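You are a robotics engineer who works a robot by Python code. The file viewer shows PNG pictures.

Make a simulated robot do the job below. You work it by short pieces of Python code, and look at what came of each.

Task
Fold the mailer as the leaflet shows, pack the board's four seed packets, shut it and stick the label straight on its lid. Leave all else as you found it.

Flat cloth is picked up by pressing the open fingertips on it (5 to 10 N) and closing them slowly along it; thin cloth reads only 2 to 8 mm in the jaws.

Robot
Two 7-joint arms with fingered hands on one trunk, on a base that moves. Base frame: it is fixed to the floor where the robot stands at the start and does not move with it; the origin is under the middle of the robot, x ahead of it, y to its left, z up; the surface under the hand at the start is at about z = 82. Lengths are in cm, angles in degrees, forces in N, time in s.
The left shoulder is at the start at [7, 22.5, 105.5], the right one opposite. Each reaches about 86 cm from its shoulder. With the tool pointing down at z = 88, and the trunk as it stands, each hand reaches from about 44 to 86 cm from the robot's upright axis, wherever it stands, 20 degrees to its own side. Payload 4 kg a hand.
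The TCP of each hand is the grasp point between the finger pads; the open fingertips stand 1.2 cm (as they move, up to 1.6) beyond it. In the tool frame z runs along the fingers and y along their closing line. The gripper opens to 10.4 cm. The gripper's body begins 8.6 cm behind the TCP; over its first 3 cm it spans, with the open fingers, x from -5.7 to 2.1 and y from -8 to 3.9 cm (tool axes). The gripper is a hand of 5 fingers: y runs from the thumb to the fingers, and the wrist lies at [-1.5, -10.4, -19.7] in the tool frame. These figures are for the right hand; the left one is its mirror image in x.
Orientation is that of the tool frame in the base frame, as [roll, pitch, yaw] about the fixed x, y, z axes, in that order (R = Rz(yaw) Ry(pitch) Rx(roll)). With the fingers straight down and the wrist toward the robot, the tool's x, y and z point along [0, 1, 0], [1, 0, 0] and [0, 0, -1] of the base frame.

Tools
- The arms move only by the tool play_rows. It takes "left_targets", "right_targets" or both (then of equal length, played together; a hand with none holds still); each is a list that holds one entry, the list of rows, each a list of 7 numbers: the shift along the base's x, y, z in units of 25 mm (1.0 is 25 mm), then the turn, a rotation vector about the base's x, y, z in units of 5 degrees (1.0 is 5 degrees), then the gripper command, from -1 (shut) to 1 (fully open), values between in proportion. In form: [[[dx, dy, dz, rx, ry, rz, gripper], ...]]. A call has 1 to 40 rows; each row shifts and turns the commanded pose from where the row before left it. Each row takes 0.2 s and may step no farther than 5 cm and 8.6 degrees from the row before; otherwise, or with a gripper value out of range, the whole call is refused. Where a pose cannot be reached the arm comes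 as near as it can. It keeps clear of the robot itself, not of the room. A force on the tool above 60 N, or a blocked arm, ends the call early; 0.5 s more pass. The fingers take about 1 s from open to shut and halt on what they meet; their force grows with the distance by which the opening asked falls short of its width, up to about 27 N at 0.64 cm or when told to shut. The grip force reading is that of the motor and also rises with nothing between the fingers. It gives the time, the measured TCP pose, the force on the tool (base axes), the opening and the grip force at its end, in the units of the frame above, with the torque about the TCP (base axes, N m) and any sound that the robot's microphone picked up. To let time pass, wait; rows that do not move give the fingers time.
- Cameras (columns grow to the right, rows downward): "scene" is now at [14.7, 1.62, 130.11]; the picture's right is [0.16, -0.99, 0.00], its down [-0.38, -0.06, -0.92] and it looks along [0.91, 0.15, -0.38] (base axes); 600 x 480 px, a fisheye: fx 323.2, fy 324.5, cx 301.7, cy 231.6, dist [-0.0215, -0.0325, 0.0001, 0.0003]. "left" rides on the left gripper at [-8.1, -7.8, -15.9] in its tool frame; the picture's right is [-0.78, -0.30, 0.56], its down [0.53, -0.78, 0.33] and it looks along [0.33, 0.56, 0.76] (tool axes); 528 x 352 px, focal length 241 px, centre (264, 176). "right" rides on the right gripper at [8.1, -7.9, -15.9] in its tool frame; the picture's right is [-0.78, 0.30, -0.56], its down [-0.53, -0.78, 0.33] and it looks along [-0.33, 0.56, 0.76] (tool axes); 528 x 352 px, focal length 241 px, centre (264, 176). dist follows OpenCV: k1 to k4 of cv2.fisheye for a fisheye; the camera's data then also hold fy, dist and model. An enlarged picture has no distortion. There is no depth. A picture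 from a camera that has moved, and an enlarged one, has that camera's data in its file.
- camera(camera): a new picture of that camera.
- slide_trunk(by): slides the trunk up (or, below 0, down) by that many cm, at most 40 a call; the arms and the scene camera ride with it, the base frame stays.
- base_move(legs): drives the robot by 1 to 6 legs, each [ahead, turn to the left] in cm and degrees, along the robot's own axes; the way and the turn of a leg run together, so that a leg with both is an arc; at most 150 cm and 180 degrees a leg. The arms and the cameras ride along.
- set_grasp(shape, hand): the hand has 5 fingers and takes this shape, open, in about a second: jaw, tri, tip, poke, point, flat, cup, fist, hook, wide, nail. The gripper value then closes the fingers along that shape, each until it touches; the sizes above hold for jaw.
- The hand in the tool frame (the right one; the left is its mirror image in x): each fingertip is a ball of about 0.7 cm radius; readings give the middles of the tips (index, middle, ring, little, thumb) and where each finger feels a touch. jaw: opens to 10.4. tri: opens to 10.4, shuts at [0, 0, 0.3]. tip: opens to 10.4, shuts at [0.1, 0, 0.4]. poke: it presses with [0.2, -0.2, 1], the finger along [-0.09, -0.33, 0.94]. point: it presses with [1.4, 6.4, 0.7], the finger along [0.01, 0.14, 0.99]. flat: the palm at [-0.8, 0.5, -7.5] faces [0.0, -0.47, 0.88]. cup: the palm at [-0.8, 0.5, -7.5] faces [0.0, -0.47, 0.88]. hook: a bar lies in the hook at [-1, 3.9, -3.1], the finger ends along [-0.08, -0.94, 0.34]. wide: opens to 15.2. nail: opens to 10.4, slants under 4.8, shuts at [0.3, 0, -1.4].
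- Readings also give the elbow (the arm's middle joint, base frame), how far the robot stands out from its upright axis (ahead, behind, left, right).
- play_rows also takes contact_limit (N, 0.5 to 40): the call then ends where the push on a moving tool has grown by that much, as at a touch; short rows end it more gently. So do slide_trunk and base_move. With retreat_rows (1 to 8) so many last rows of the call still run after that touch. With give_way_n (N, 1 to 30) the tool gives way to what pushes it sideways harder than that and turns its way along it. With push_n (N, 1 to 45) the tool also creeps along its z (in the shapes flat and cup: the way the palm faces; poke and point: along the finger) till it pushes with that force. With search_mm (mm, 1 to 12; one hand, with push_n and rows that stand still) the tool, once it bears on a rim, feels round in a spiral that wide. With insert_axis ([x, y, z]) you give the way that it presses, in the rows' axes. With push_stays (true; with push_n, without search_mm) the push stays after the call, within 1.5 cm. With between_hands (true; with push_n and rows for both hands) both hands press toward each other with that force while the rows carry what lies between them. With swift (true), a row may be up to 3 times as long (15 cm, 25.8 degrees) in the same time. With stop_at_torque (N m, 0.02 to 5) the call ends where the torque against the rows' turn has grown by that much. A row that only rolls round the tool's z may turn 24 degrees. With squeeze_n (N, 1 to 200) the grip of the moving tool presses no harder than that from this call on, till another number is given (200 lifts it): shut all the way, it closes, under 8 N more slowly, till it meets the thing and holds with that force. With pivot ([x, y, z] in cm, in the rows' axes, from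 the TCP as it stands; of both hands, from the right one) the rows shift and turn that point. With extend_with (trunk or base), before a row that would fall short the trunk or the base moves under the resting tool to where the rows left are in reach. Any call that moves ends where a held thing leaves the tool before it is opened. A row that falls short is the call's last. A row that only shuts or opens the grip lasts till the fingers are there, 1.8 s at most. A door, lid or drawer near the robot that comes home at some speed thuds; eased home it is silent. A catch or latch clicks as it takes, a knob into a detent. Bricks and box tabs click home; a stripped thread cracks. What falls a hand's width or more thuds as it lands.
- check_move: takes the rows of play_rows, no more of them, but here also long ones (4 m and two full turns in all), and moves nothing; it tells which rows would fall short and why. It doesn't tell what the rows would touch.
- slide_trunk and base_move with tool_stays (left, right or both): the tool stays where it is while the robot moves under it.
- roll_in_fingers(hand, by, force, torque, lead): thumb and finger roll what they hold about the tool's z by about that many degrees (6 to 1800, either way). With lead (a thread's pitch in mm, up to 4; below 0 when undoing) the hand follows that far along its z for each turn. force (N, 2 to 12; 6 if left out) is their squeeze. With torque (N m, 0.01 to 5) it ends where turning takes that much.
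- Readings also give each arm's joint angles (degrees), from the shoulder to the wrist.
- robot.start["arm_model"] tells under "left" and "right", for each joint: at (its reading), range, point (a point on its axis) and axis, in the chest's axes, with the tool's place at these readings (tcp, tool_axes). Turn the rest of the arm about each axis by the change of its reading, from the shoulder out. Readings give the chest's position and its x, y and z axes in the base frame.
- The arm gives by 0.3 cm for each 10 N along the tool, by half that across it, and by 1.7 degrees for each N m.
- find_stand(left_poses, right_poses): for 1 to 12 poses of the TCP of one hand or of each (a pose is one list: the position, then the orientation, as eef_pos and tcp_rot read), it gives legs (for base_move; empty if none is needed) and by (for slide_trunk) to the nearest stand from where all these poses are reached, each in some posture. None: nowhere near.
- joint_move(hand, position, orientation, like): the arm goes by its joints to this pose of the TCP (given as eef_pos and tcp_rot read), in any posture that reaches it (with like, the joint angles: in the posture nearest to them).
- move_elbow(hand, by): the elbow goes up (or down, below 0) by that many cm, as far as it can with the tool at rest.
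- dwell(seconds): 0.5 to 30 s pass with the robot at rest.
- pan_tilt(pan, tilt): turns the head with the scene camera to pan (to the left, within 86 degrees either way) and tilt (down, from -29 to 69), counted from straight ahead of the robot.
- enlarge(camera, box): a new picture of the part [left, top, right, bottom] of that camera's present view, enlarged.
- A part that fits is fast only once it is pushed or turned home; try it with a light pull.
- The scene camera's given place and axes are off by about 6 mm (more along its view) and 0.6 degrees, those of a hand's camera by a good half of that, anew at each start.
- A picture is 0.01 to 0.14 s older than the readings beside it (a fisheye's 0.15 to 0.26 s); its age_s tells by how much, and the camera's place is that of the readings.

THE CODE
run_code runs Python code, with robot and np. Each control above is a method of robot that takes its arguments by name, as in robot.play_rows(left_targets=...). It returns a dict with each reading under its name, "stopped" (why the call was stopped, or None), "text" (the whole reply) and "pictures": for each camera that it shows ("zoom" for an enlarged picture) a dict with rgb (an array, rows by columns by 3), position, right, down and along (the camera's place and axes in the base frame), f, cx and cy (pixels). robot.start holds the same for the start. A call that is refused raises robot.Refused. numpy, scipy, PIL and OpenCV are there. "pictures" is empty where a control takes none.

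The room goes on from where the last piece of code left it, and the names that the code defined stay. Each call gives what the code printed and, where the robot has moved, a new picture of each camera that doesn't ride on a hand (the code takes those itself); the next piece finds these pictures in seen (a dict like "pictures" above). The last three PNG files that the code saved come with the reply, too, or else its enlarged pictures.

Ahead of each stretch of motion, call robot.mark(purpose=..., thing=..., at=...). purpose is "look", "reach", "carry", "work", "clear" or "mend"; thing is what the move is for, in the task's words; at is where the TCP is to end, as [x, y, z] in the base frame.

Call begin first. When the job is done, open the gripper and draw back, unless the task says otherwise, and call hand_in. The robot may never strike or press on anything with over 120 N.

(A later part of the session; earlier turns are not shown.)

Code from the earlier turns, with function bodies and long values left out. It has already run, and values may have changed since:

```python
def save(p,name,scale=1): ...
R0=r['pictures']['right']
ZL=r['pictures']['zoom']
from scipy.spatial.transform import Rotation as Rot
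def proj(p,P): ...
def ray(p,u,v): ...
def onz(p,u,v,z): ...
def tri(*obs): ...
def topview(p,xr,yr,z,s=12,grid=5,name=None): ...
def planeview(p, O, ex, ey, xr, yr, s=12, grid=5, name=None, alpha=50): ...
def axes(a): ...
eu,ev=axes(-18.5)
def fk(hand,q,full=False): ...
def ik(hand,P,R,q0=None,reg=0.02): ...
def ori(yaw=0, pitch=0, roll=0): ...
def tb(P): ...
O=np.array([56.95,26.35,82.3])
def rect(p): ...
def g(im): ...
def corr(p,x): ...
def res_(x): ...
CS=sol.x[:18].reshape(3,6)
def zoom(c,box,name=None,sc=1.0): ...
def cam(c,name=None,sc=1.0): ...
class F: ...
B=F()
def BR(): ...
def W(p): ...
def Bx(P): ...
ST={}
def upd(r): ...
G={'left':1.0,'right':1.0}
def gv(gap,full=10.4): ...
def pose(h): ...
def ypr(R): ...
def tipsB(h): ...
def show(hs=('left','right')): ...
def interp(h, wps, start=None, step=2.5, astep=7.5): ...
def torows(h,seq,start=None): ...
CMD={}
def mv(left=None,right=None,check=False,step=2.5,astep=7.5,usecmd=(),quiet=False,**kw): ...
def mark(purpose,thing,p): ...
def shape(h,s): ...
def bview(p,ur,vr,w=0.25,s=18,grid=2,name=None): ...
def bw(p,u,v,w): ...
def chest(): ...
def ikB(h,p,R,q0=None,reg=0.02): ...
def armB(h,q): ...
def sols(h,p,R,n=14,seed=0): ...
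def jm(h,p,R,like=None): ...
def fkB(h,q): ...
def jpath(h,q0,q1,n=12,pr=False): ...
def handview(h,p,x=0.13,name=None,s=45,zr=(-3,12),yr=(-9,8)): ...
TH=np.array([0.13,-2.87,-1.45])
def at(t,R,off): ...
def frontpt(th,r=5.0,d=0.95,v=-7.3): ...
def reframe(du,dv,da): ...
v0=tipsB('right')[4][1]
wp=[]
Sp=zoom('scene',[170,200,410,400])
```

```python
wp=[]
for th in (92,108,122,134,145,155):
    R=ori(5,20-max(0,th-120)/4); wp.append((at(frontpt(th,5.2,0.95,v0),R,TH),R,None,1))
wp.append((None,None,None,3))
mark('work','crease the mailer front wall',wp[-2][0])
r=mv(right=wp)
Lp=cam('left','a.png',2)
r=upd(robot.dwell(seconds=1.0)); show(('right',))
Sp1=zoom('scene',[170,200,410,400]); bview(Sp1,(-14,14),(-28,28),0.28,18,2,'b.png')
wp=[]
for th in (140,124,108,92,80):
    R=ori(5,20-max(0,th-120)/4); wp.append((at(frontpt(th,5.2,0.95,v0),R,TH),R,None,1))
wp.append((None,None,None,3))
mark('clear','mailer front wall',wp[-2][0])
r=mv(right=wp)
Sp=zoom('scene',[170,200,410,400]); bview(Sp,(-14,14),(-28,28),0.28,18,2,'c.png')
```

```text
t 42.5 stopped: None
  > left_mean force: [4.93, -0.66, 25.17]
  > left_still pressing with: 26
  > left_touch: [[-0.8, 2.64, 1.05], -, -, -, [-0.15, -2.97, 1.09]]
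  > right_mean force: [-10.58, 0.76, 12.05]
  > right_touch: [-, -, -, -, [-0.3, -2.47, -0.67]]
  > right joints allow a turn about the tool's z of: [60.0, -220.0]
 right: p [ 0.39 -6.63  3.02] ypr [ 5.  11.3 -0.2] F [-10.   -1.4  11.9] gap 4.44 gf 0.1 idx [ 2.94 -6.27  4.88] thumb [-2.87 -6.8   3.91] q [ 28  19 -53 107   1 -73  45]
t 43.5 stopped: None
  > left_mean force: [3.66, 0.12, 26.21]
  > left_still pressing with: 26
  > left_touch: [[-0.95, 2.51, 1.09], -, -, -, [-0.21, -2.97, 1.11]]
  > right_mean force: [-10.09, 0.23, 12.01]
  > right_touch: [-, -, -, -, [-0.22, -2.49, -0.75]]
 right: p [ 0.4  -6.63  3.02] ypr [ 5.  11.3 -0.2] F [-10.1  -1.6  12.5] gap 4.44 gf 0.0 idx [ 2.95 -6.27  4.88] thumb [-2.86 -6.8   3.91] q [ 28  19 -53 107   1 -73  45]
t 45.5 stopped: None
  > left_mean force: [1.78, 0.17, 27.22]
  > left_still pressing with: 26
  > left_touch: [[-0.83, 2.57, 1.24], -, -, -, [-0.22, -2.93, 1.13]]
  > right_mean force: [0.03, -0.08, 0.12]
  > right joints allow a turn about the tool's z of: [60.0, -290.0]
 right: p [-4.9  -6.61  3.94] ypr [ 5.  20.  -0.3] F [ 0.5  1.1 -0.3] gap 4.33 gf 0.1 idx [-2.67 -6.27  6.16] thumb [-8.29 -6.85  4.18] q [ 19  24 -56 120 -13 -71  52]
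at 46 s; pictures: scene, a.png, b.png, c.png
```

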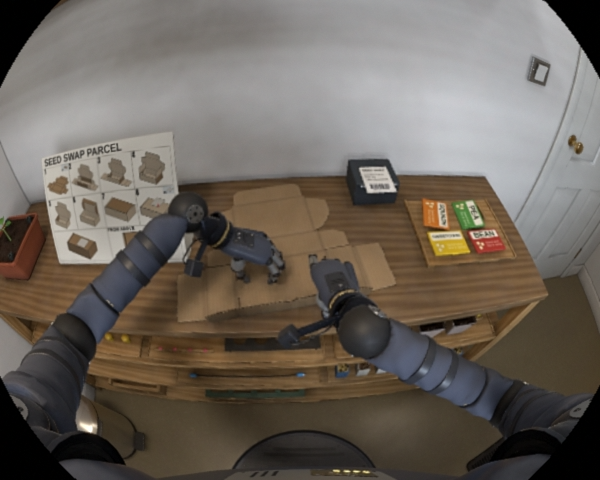

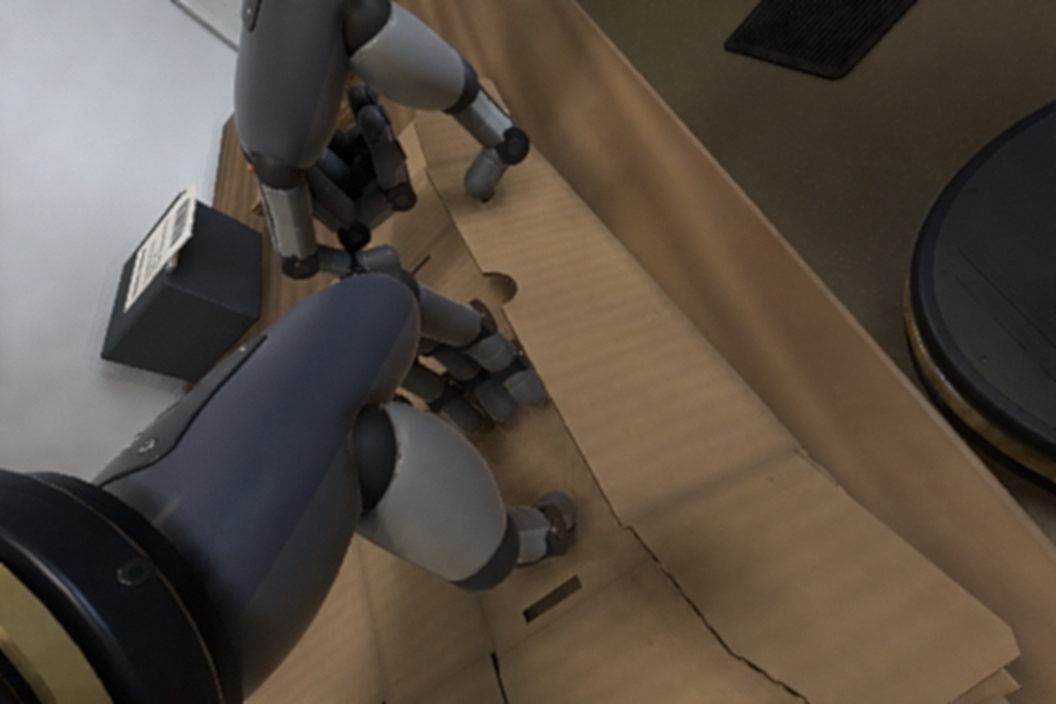

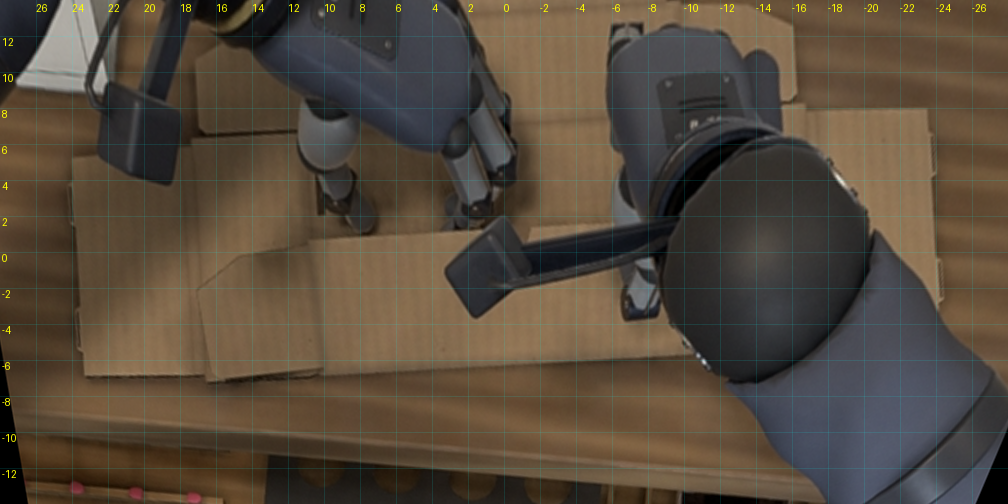

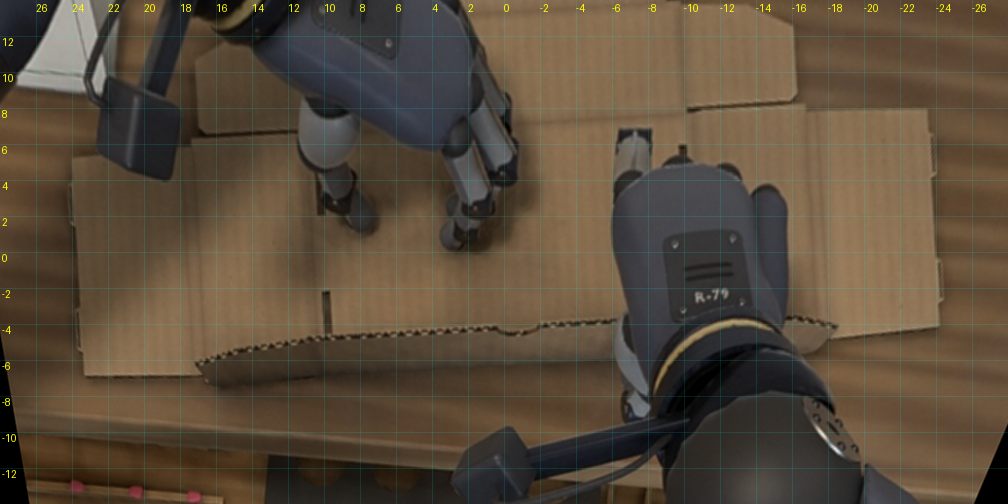

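```python
Za=zoom('left',[160,0,320,110],'a.png',1.8)
im=handview('right',Za,name='b.png',s=70,zr=(-2,9),yr=(-8,7))
Zb=zoom('right',[225,215,295,305],'c.png',1.5)
print(ST['right']['tips'])
```

```text
[[ 0.13  2.88 -1.32]
 [-0.85 -0.43 -4.67]
 [-2.41 -0.73 -5.49]
 [-3.72 -0.78 -6.24]
 [ 0.05 -3.11 -1.39]]
at 46 s; pictures: a.png, b.png, c.png
```

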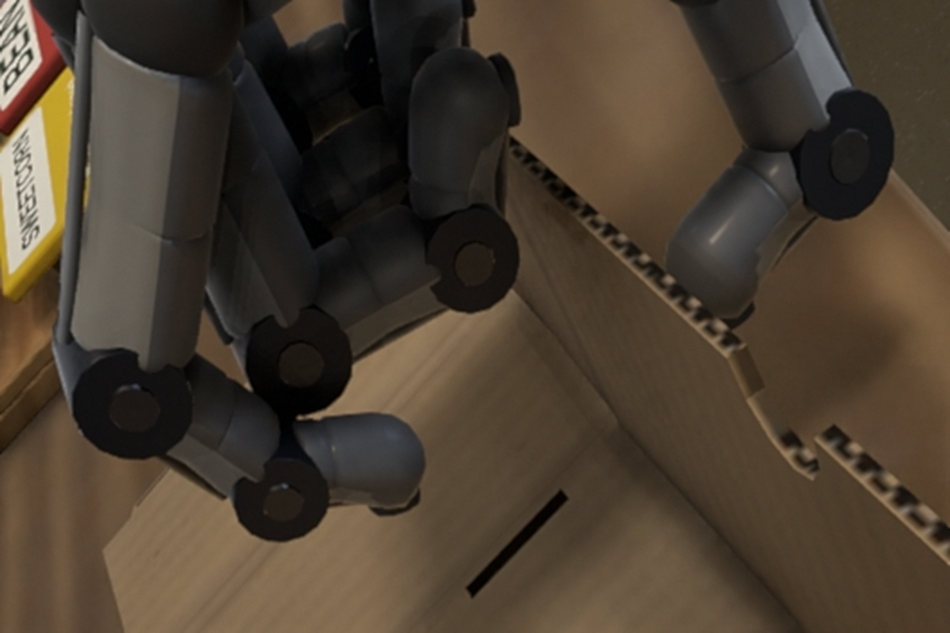

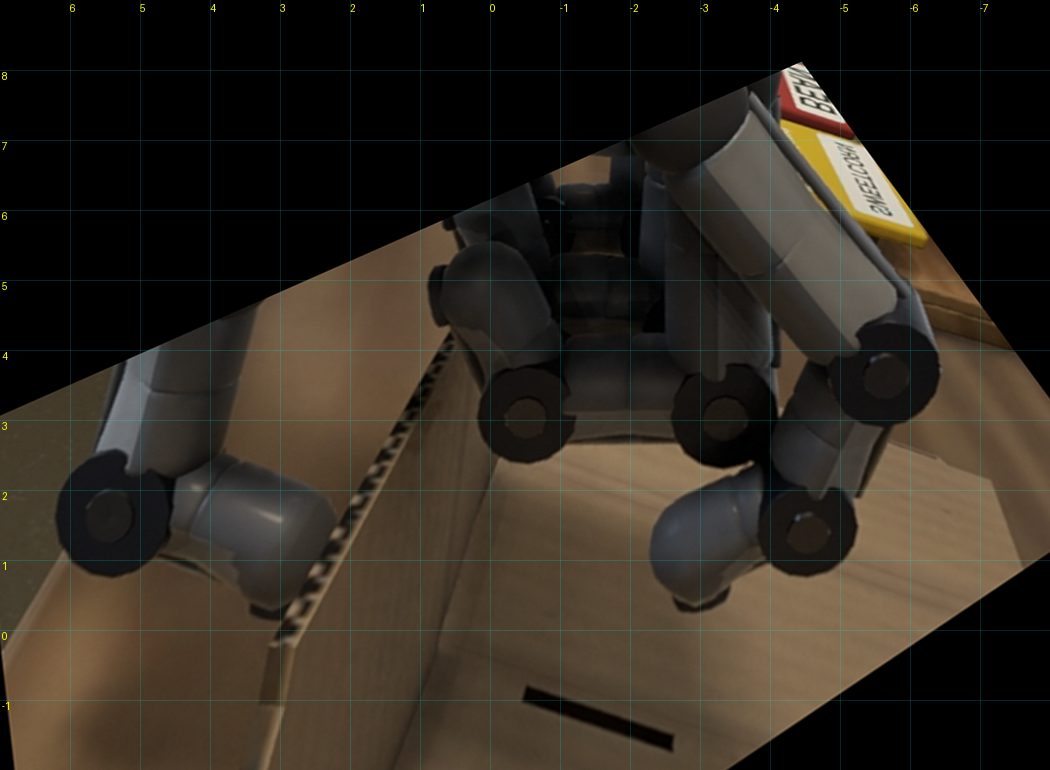

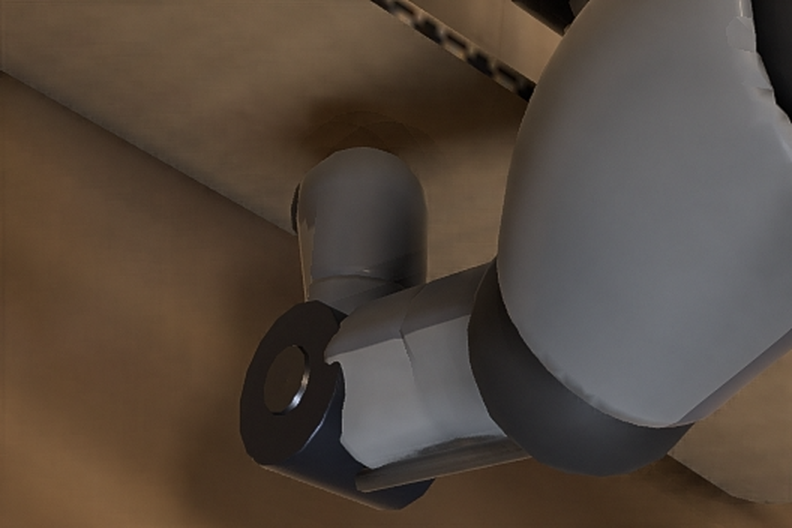

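```python
reframe(0.58,0.08,3.3)
Bnow=(B.o.copy(),B.a)
To=O+0.4*eu+0.33*ev; To[2]=82.0; Ta=-19.5
def inT(p,R):
    # pose given in the target frame -> present box frame
    M=Rot.from_euler('z',Ta,degrees=True).as_matrix(); return Bx(To+M@np.asarray(p,float)),BR().T@M@R
FT=np.array([1.0,10.8,-1.6])
c,A=chest()
def ikT(h,p,R,dz,q0):
    p,R=inT(p,R); return ikB(h,p-np.array([0,0,dz]),R,q0)
for dz in (0,-5,-10):
    for n,h,p,R,q0 in (('flat in','right',at([11,-7,1.2],ori(90,15),FT),ori(90,15),[50,20,-40,50,90,-60,-80]),('flat wait','right',at([11,-19,1.2],ori(90,15),FT),ori(90,15),[50,20,-40,50,90,-60,-80]),
        ('flat wait75','right',at([11,-19,1.2],ori(75,15),FT),ori(75,15),[50,20,-40,50,90,-60,-80]),
        ('flat end','right',at([4,-7,4.5],ori(90,15),FT),ori(90,15),[50,20,-40,50,90,-60,-80]),('pinch','left',[-7.7,5,4.3],ori(0,13),[20,25,-56,120,-13,-71,52]),('tilt','left',[-10.3,5,2.4],ori(0,45),[20,25,-56,120,-13,-71,52])):
        q,e,a,m=ikT(h,p,R,dz,q0); print(dz,n,np.round(q).astype(int),round(e,1),round(a,1),round(m))
```

```text
0 flat in [  61    7  -33   12   87  -80 -107] 0.0 0.2 10
0 flat wait [  63   16  -38    7   93  -85 -116] 0.9 4.0 5
0 flat wait75 [ 45  29 -34  44  96 -75 -90] 0.0 0.0 40
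0 flat end [ 46  29 -48  64 101 -73 -81] 0.0 0.0 42
0 pinch [ -2  13 -37 130 -23 -82  39] 0.0 0.0 14
0 tilt [-12  27 -54 121 -74 -61  83] 0.0 0.0 23
-5 flat in [ 58  17 -47  35 100 -80 -92] 0.0 0.0 33
-5 flat wait [  67   17  -36    8   91  -91 -112] 0.2 1.0 6
-5 flat wait75 [ 46  34 -37  54 100 -75 -82] 0.0 0.0 40
-5 flat end [ 49  33 -50  70 103 -73 -75] 0.0 0.0 42
-5 pinch [  1   8 -35 136 -22 -91  31] 0.0 0.0 8
-5 tilt [-12  26 -52 130 -69 -63  73] 0.0 0.0 14
-10 flat in [ 60  21 -50  44 103 -80 -84] 0.0 0.0 35
-10 flat wait [  66   24  -47   26  104  -91 -100] 0.0 0.0 24
-10 flat wait75 [ 49  38 -40  61 102 -75 -75] 0.0 0.0 40
-10 flat end [ 54  35 -51  75 106 -74 -69] 0.0 0.0 41
-10 pinch [   6    1  -33  140  -23 -101   23] 0.0 0.0 4
-10 tilt [-12  23 -50 138 -64 -64  61] 0.0 0.0 6
at 46 s; pictures: none, as the robot has not moved
```

```python
pr,Rr=pose('right'); pl,Rl=pose('left'); print(pr,pl)
wr=[(pr+[-0.8,-0.5,5],None,0.1,2),([-5,-16,12],ori(35,18),0.6,4),([-3,-27,10],ori(62,15),1.0,5)]
wl=[(pl+[0,0,3],None,None,2),([-0.5,6,9],ori(-80),gv(5),2),([-5,5.5,10],ori(-35,5),None,7),([-8.8,5,9],ori(0,13),None,5),([-7.7,5,4.3],ori(0,13),gv(3),3)]
mv(left=wl,right=wr,check=True)
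mark('reach','mailer front wall',[-7.7,5,4.3])
r=mv(left=wl,right=wr)
Lp=cam('left','a.png',2); Sp=zoom('scene',[170,200,410,400],'b.png',1.6)
```

```text
[-5.85818312 -6.35923864  3.94      ] [0.82487058 5.03435576 1.42      ]
19 rows: every row is in reach
left fingertips at the last pose, as now bent (base frame): [[54.3, 31.7, 84.9], [54.8, 33.3, 85.0], [55.0, 34.9, 85.3], [55.3, 36.4, 86.6], [49.5, 33.2, 84.0]]
right fingertips at the last pose, as now bent (base frame): [[52.5, 2.3, 94.1], [50.8, -1.5, 96.4], [51.8, -2.9, 97.1], [52.6, -3.9, 97.7], [49.0, -2.3, 92.5]]
Traceback (most recent call last):
  File "code30", line 7, in <module>
    r=mv(left=wl,right=wr)
  File "code14", line 60, in mv
    r=upd(robot.play_rows(**a,**kw))
          ~~~~~~~~~~~~~~~^^^^^^^^^^
Refused: row 3 steps farther than a row can; nothing moved
at 46 s; pictures: scene
```

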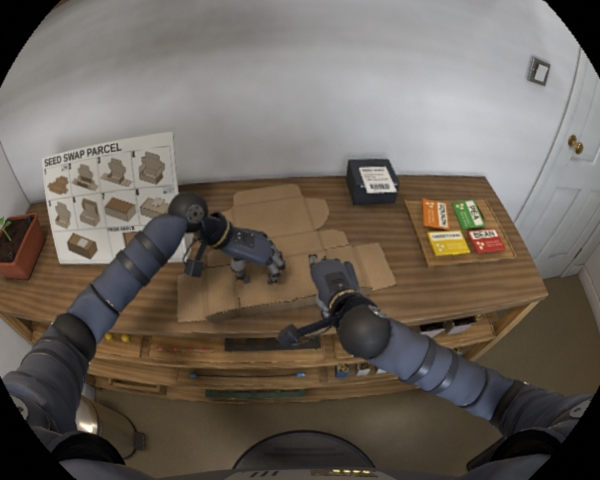

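```python
def interp(h,wps,start=None,step=2.5,astep=7.5):
    p,R=pose(h) if start is None else start; g=G[h]; out=[]
    for w in wps:
        p1=p if w[0] is None else np.asarray(w[0],float); R1=R if w[1] is None else w[1]; g1=g if len(w)<3 or w[2] is None else w[2]
        rv=Rot.from_matrix(R1@R.T).as_rotvec(); d=np.linalg.norm(p1-p); an=np.degrees(np.linalg.norm(rv))
        n=w[3] if len(w)>3 else int(np.ceil(max(d/step,an/astep)-1e-6))
        n=max(1,n,int(np.ceil(max(d/4.8,an/8.4))))
        for i in range(1,n+1):
            out.append((p+(p1-p)*i/n,Rot.from_rotvec(rv*i/n).as_matrix()@R,g+(g1-g)*i/n))
        p,R,g=p1,R1,g1
    return out
r=mv(left=wl,right=wr)
Lp=cam('left','a.png',2); Sp=zoom('scene',[170,200,410,400],'b.png',1.6)
```

```text
t 50.7 stopped: None
  > left joints allow a turn about the tool's z of: [310.0, -50.0]
  > right joints allow a turn about the tool's z of: [200.0, -130.0]
 left: p [-8.03  5.41  2.86] ypr [-0.4 12.9 -0.6] F [-0.3 -0.7 -0.1] gap 2.97 gf 0.0 idx [-5.82  4.8   2.98] thumb [-10.17   5.46   1.98] q [ 11  20 -53 126 -24 -94  62]
 right: p [ -3.01 -26.89   9.86] ypr [61.9 14.9  0.2] F [-0.7  0.1  0.3] gap 9.86 gf 0.0 idx [ -0.34 -21.91  11.16] thumb [ -5.74 -31.97   8.22] q [ 46  54 -49  88 109 -60 -60]
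at 51 s; pictures: scene, a.png, b.png
```

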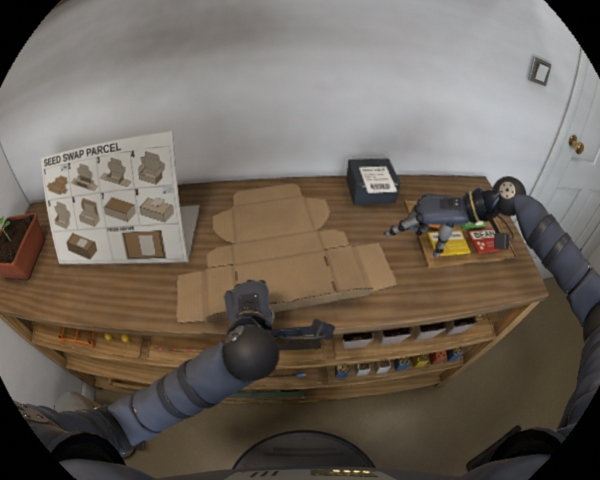

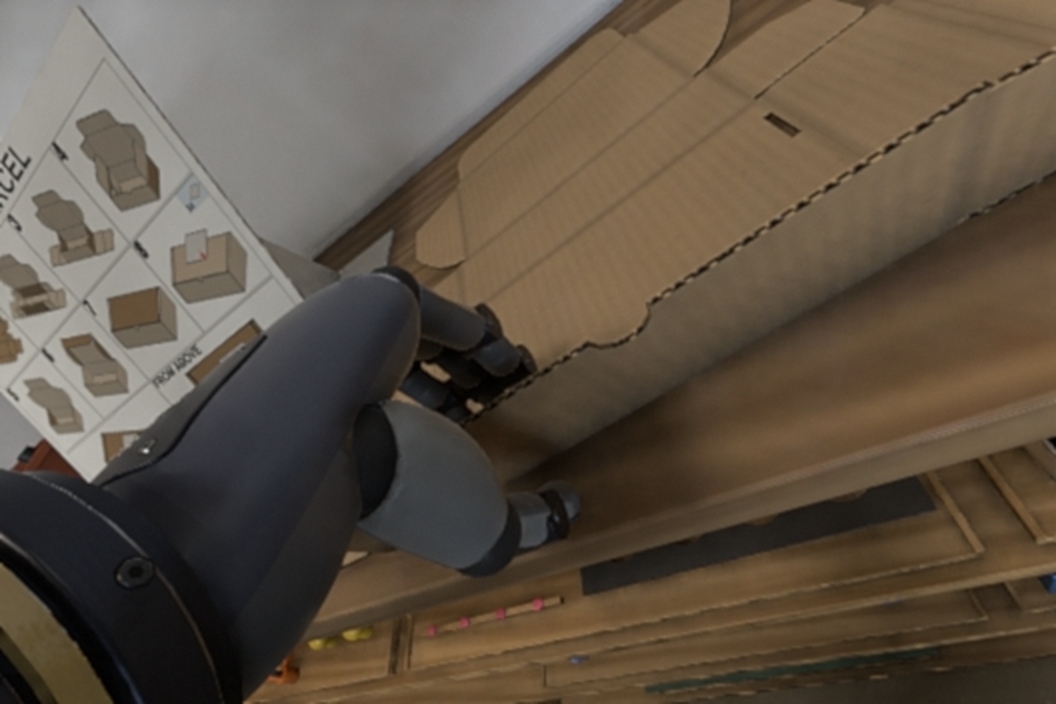

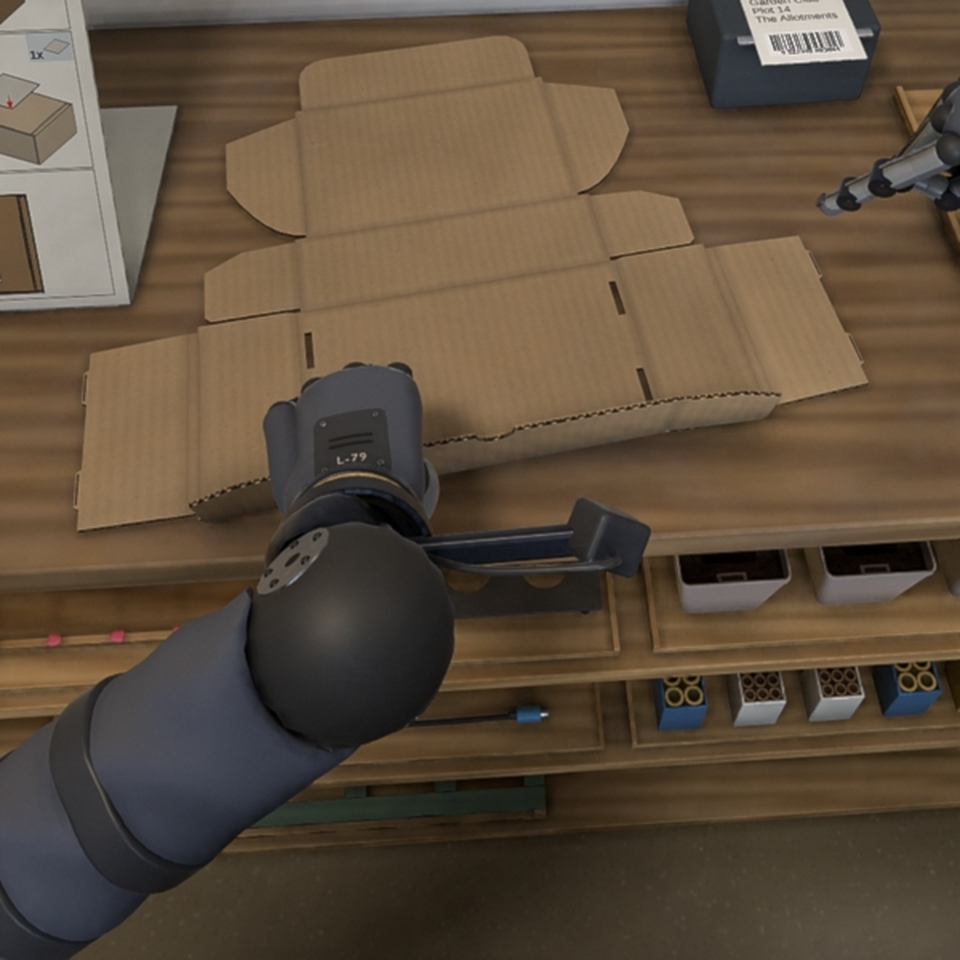

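```python
mark('reach','mailer lid',[-3,-27,10])
shape('right','flat'); print(ST['right']['tips'])
mark('reach','mailer front wall',[-7.7,5,4.3])
r=mv(left=[([-7.7,5,4.3],ori(0,13),gv(1.2),2),(None,None,-1,1),(None,None,None,1)],squeeze_n=20)
Lp=cam('left','a.png',2); Rp=cam('right','b.png',2); Sp=zoom('scene',[330,150,530,300],'c.png',1.6)
```

```text
[[ 1.1   9.32 -1.98]
 [-1.16 10.39 -1.75]
 [-3.24  9.38 -2.01]
 [-5.59  6.96 -2.88]
 [ 4.66  5.39 -4.55]]
t 53.8 stopped: None
  > left_mean force: [-0.03, -0.27, 0.32]
  > left_touch: [[-0.56, 0.08, 0.38], [1.09, 0.04, 0.33], [2.87, -0.11, -0.03], [4.21, -0.16, -1.09], [0.07, -0.3, 0.2]]
  > right_mean force: [0.25, -0.02, 0.01]
  > left joints allow a turn about the tool's z of: [310.0, -50.0]
 left: p [-7.66  4.76  4.23] ypr [ 0.2 12.9  0.1] F [ 0.2 -0.3  0. ] gap 0.04 gf 20.2 idx [-7.15  4.15  3.94] thumb [-8.35  4.81  3.95] q [ 13  18 -53 126 -24 -97  60]
at 54 s; pictures: scene, a.png, b.png, c.png
```

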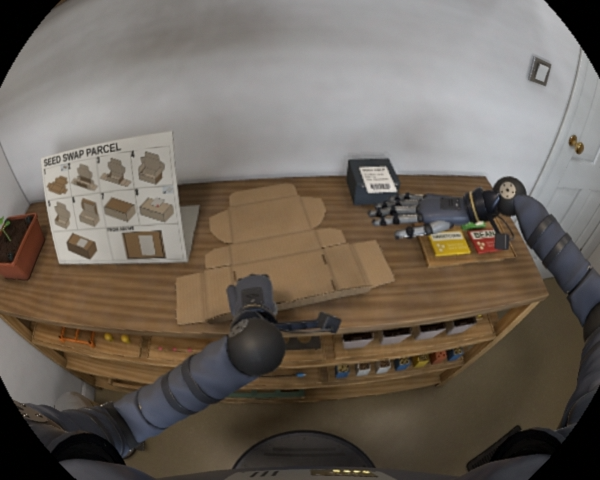

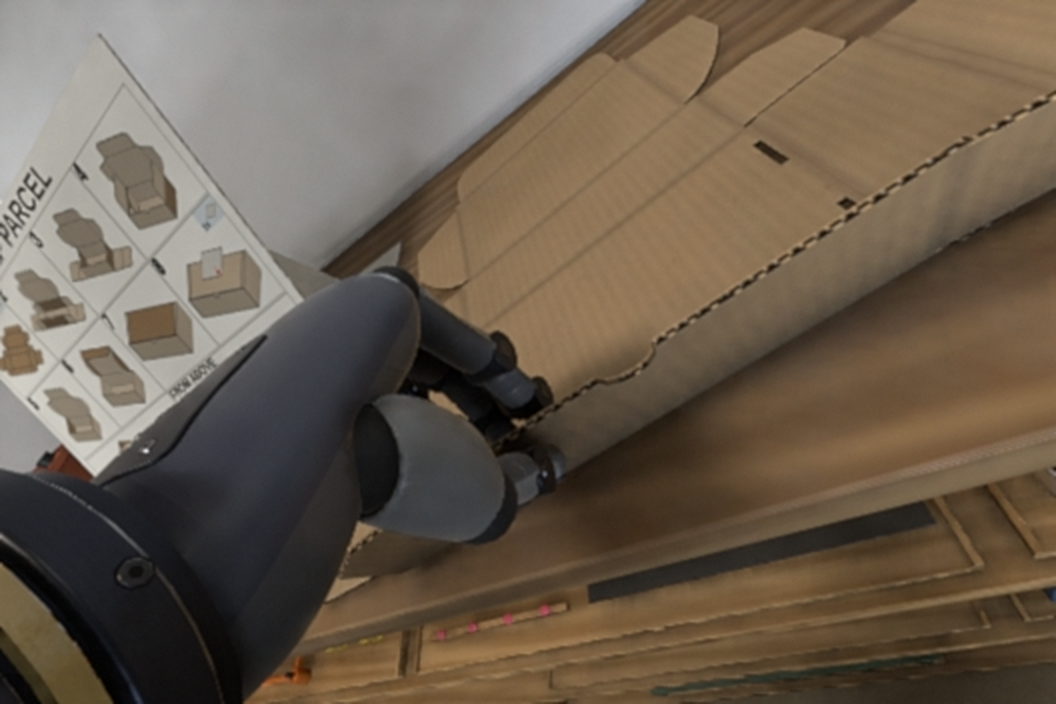

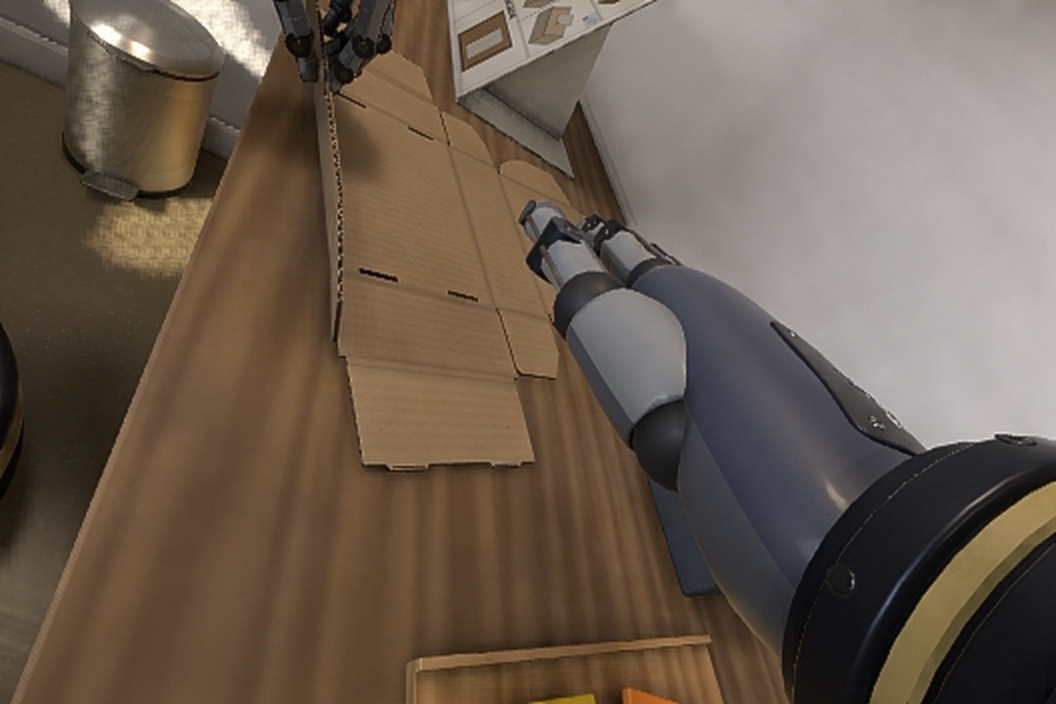

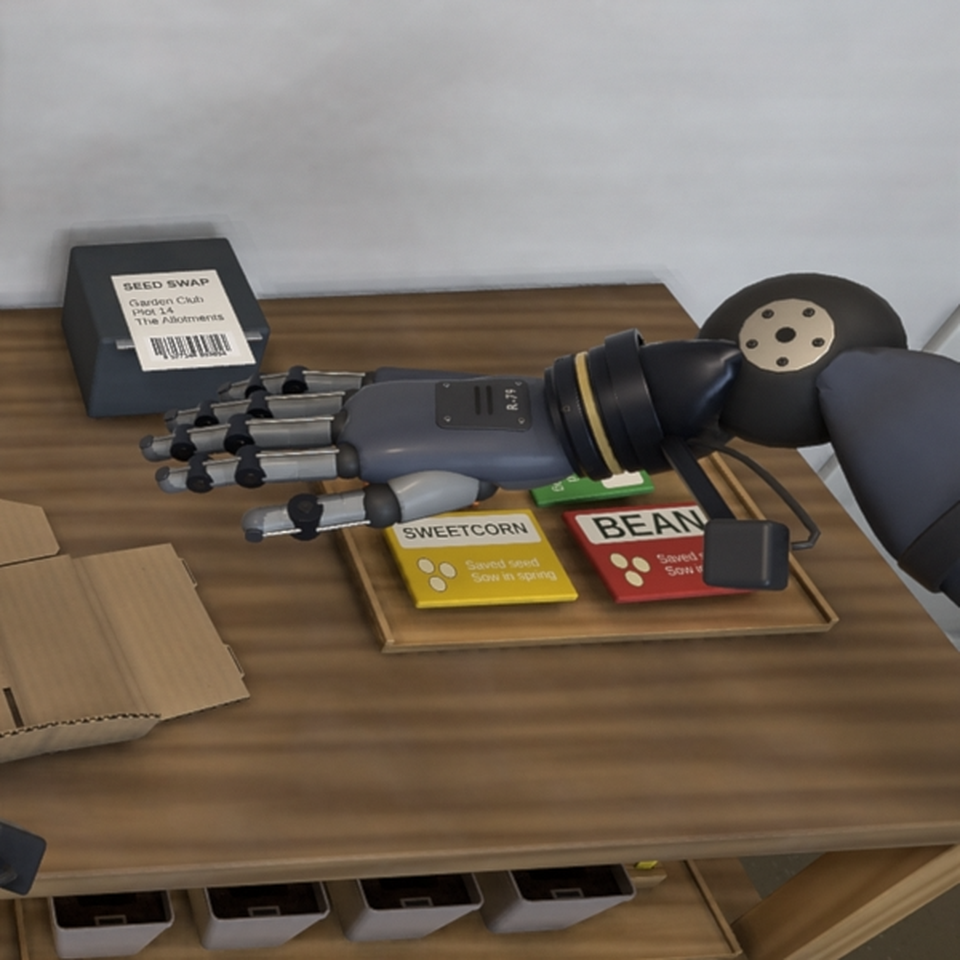

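```python
def Tx(P):
    M=Rot.from_euler('z',Ta,degrees=True).as_matrix(); return np.round((np.asarray(P)-To)@M,2)
ZLc=corr(ZL,CS[0]); R0c=corr(R0,CS[2])
# label corners: near-left, near-right, far-right, far-left
cur={'nl':(140,371),'nr':(254,364),'fr':(216,269),'fl':(112,276)}
old={'nl':(143,449),'nr':(518,552),'fr':(603,288),'fl':(270,206)}
r0={'nl':(471,364),'nr':(541,440),'fl':(541,292)}
LAB={}
for k in cur:
    o=[(Sp,cur[k][0]/1.6,cur[k][1]/1.6),(ZLc,old[k][0]/1.5,old[k][1]/1.5)]
    if k in r0: o.append((R0c,r0[k][0]/2,r0[k][1]/2))
    X,e=tri(*o); LAB[k]=X; print(k,Tx(X),np.round(e,2))
print('foot L',Tx(onz(Sp,90/1.6,417/1.6,82)),Tx(onz(ZLc,78/1.5,608/1.5,82)),'foot R',Tx(onz(ZLc,612/1.5,768/1.5,82)))
X,e=tri((Sp,70/1.6,243/1.6),(ZLc,228/1.5,116/1.5)); print('top far left',Tx(X),e)
X,e=tri((Sp,228/1.6,239/1.6),(ZLc,722/1.5,228/1.5)); print('top far right',Tx(X),e)
X,e=tri((Sp,268/1.6,328/1.6),(ZLc,632/1.5,497/1.5)); print('top near right',Tx(X),e)
print('board',Tx(onz(Sp,385/1.6,648/1.6,82)),Tx(onz(Sp,833/1.6,630/1.6,82)))
```

```text
nl [ 21.47 -20.63   7.01] [0.06 0.08 0.06]
nr [ 21.7  -28.3    7.17] [0.11 0.1  0.09]
fr [ 31.63 -27.79   7.43] [0.01 0.01]
fl [ 31.32 -20.22   7.36] [0.06 0.02 0.05]
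foot L [ 24.47 -18.55   0.  ] [ 24.43 -18.59   0.  ] foot R [ 25.13 -30.34   0.  ]
top far left [ 35.67 -17.86   6.96] [0.11317320760406273, 0.11317320760405429]
top far right [ 35.56 -29.61   7.26] [0.07697450972923711, 0.07697450972920933]
top near right [ 25.02 -29.92   7.16] [0.17268812337194492, 0.17268812337195988]
board [  3.62 -33.44   0.  ] [  3.83 -61.28   0.  ]
at 54 s; pictures: none, as the robot has not moved
```

```python
def setframe(o,a):
    old={h:(W(CMD[h][0]),BR()@CMD[h][1]) for h in CMD}
    B.o=np.array(o,float); B.a=a
    for h,(P,R) in old.items(): CMD[h]=(Bx(P),BR().T@R)
setframe(To,Ta); show()
FTH=np.array([4.66,5.39,-4.55]); FM=np.array([-1.16,10.39,-1.75])
pl,Rl=pose('left'); yl=ypr(Rl)[0]
wl=[(pl+[-1.2,0,-0.6],ori(yl,26),None,3),(pl+[-2.4,0,-1.6],ori(yl-3,39),None,3),([-10.3,4.8,2.25],ori(-2.5,45),None,4)]
Rw=ori(75,20)
wr=[(None,None,None,4),(at([6.5,-29,6.5],Rw,FTH),Rw,None,6)]
mv(left=wl,right=wr,check=True)
mark('work','tilt the mailer to lift its lid',wl[-1][0])
r=mv(left=wl,right=wr); print(tipsB('right'))
Rp=cam('right','b.png',2); Sp=zoom('scene',[170,160,470,400],'c.png',1.7)
```

```text
t 53.8 stopped: None
  > left_mean force: [-0.03, -0.27, 0.32]
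  > left_touch: [[-0.56, 0.08, 0.38], [1.09, 0.04, 0.33], [2.87, -0.11, -0.03], [4.21, -0.16, -1.09], [0.07, -0.3, 0.2]]
  > right_mean force: [0.25, -0.02, 0.01]
  > left joints allow a turn about the tool's z of: [310.0, -50.0]
 left: p [-6.88  3.56  4.23] ypr [ 9.7 12.9  0.1] F [ 0.3 -0.2  0. ] gap 0.04 gf 20.2 idx [-6.28  3.05  3.94] thumb [-7.57  3.5   3.95] q [ 13  18 -53 126 -24 -97  60]
 right: p [  2.93 -26.89   9.85] ypr [71.4 14.9  0.2] F [ 0.3  0.  -0.8] gap 0.01 gf 0.1 idx [  4.53 -18.34  14.62] thumb [  0.4 -21.6  15.8] q [ 46  54 -49  88 109 -60 -60]
10 rows: every row is in reach
left fingertips at the last pose, as now bent (base frame): [[49.7, 33.7, 84.3], [50.3, 35.3, 84.4], [50.6, 37.0, 84.5], [50.4, 38.7, 85.4], [48.9, 34.7, 83.5]]
right fingertips at the last pose, as now bent (base frame): [[59.3, -1.0, 88.0], [61.8, -1.4, 88.0], [63.0, -3.3, 88.1], [63.4, -6.8, 88.5], [54.3, -3.1, 88.8]]
t 56.2 stopped: None
  > left_touch: [[-0.67, 0.25, 0.5], [1.17, 0.0, 0.43], [2.7, -0.3, 0.12], -, [0.02, -0.17, 0.11]]
  > left joints allow a turn about the tool's z of: [300.0, -110.0]
  > right joints allow a turn about the tool's z of: [50.0, -10.0]
 left: p [-10.29   4.72   2.48] ypr [-2.7 45.2  0. ] F [0.4 1.5 4.4] gap 0.02 gf 20.0 idx [-9.58  3.96  2.69] thumb [-10.73   4.71   1.83] q [  5  36 -73 122 -68 -75  90]
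 right: p [ 10.16 -33.67   0.44] ypr [75.3 20.3  0. ] F [ 0.5 -0.  -0.3] gap 0.01 gf 0.0 idx [ 11.03 -25.49   5.99] thumb [  7.1  -29.12   6.75] q [ 53  34 -46  35 115 -78 -99]
[[ 11.02943467 -25.49296778   5.99479003]
 [ 13.53777405 -24.95609474   5.86790086]
 [ 15.39906848 -26.41271878   6.06520634]
 [ 16.86986757 -29.51545306   6.51117726]
 [  7.10139081 -29.11638205   6.74993273]]
at 56 s; pictures: scene, b.png, c.png
```

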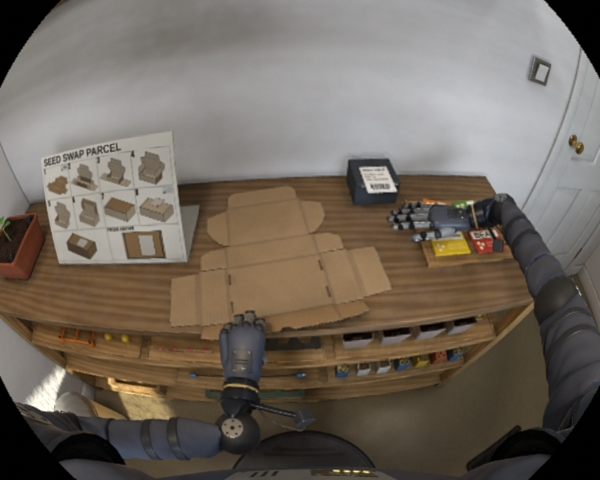

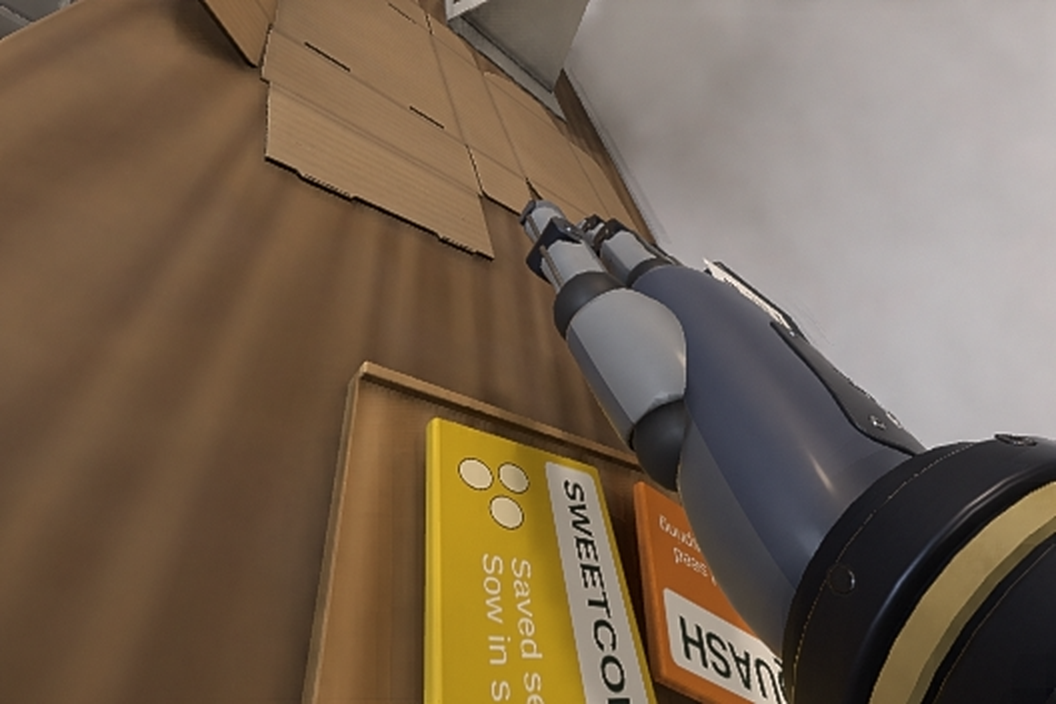

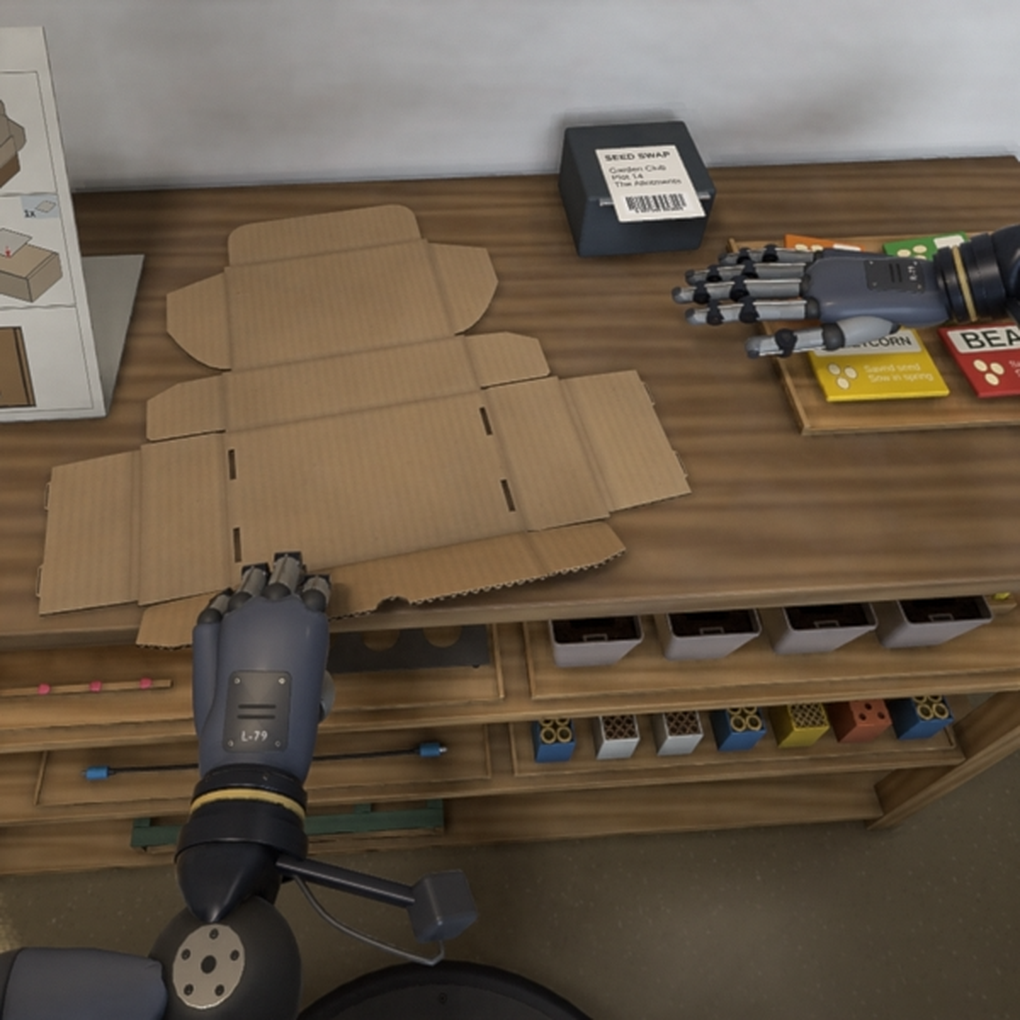

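```python
def T2(a,b,sa=1.7,sb=2,pa=None,pb=None):
    X,e=tri((Sp if pa is None else pa,a[0]/sa,a[1]/sa),(Rp if pb is None else pb,b[0]/sb,b[1]/sb)); return np.round(Bx(X),2),np.round(e[0],2)
print('side far',T2((637,370),(494,259)),'side near',T2((691,492),(265,158)))
print('back corner',T2((484,388),(467,146)),'slot',T2((487,421),(427,117)),T2((507,495),(327,57)))
print('ear near',T2((610,523),(256,66)))
Lp=cam('left','a.png',2)
```

```text
side far (array([ 10.25, -21.32,   0.08]), np.float64(0.12)) side near (array([ -1.66, -23.27,  -0.11]), np.float64(0.17))
back corner (array([ 8.9 , -8.23,  0.06]), np.float64(0.09)) slot (array([ 5.49, -8.22,  0.11]), np.float64(0.1)) (array([-1.38, -9.23, -0.05]), np.float64(0.15))
ear near (array([ -3.93, -16.58,   0.09]), np.float64(0.02))
at 56 s; pictures: a.png
```

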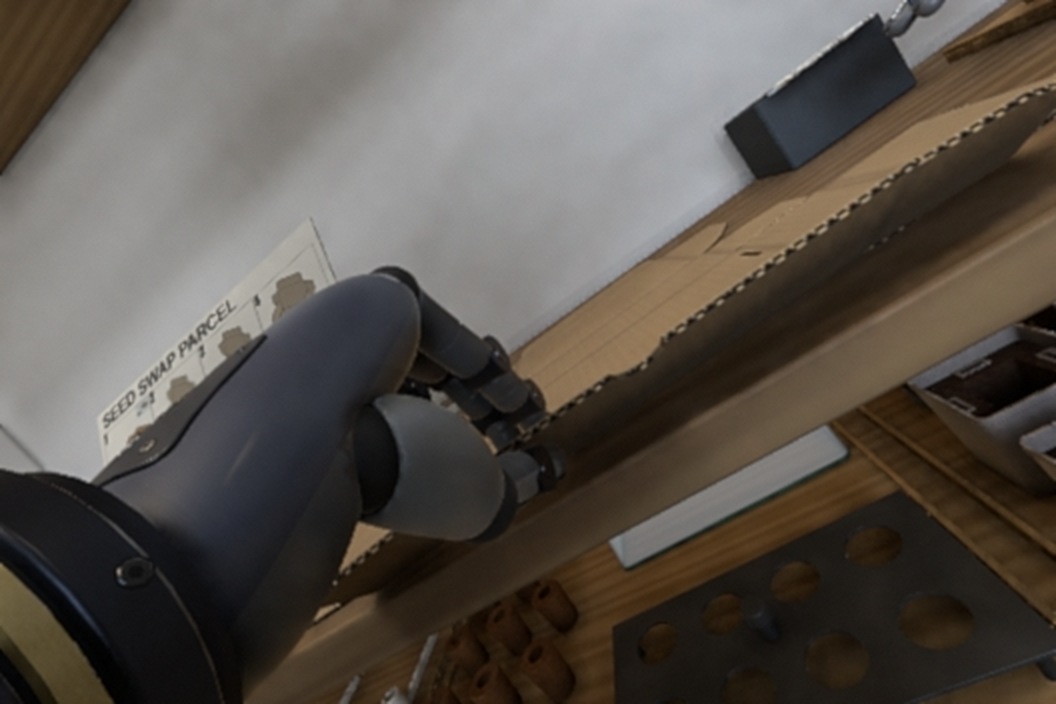

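```python
s=ST['left']; Fb=s['f']@BR(); Tb=s['tq']@BR()*100; p,_=pose('left'); print(Fb,Tb)
hinge=np.array([-6.7,4.7,0.15]); print('moment about crease (N cm)',Tb+np.cross(p-hinge,Fb))
bview(Sp,(-16,36),(-28,28),0.28,18,2,'a.png')
print(ST['last']['text'])
```

```text
[0.41442842 1.52586011 4.4       ] [ 3.00426173 -8.48377342  8.        ]
moment about crease (N cm) [-0.46342473  8.27688618  2.5142468 ]
t: 56.2
left_eef_pos: [49.31, 34.42, 84.48]
left_tcp_rot: [134.8, 0.0, 67.8]
left_ft_force: [0.9, 1.3, 4.4]
left_torque: [0.0, -0.09, 0.08]
left_finger_gap: 0.02
left_grip_force: 20.0
left_shape: jaw
left_fingertips: [[-0.73, 0.67, 0.38], [1.06, 0.53, 0.3], [2.78, 0.34, 0.0], [4.19, 0.35, -1.24], [-0.03, -0.77, 0.15]]
left_touch: [[-0.67, 0.25, 0.5], [1.17, 0.0, 0.43], [2.7, -0.3, 0.12], -, [0.02, -0.17, 0.11]]
left_joint angles: [5.0, 35.9, -72.9, 121.7, -67.6, -74.9, 89.7]
left_elbow: [33.37, 74.66, 93.76]
right_eef_pos: [55.77, -8.59, 82.44]
right_tcp_rot: [159.7, 0.0, 145.8]
right_ft_force: [0.5, -0.2, -0.3]
right_torque: [0.01, -0.02, -0.01]
right_finger_gap: 0.01
right_grip_force: 0.0
right_shape: flat
right_fingertips: [[1.23, 9.55, -2.39], [-1.06, 10.59, -1.87], [-3.23, 9.78, -2.38], [-5.44, 7.47, -3.71], [4.11, 5.59, -4.66]]
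right_joint angles: [52.8, 34.1, -46.0, 35.1, 115.0, -78.3, -98.7]
right_elbow: [21.85, -7.34, 105.55]
left joints allow a turn about the tool's z of: [300.0, -110.0]
right joints allow a turn about the tool's z of: [50.0, -10.0]
trunk travel left (down, up): [-71.0, 23.0]
robot x, y, heading: [9.1, 41.31, -21.8]
stands out: [69.3, 27.0, 47.4, 51.0]
chest position: [9.15, 41.06, 121.46]
chest axes: [[0.9269, -0.3753, 0.0001], [0.3753, 0.9269, 0.0003], [-0.0002, -0.0002, 1.0]]
head pan, tilt: [0.1, 48.0]
at 56 s; pictures: a.png
```

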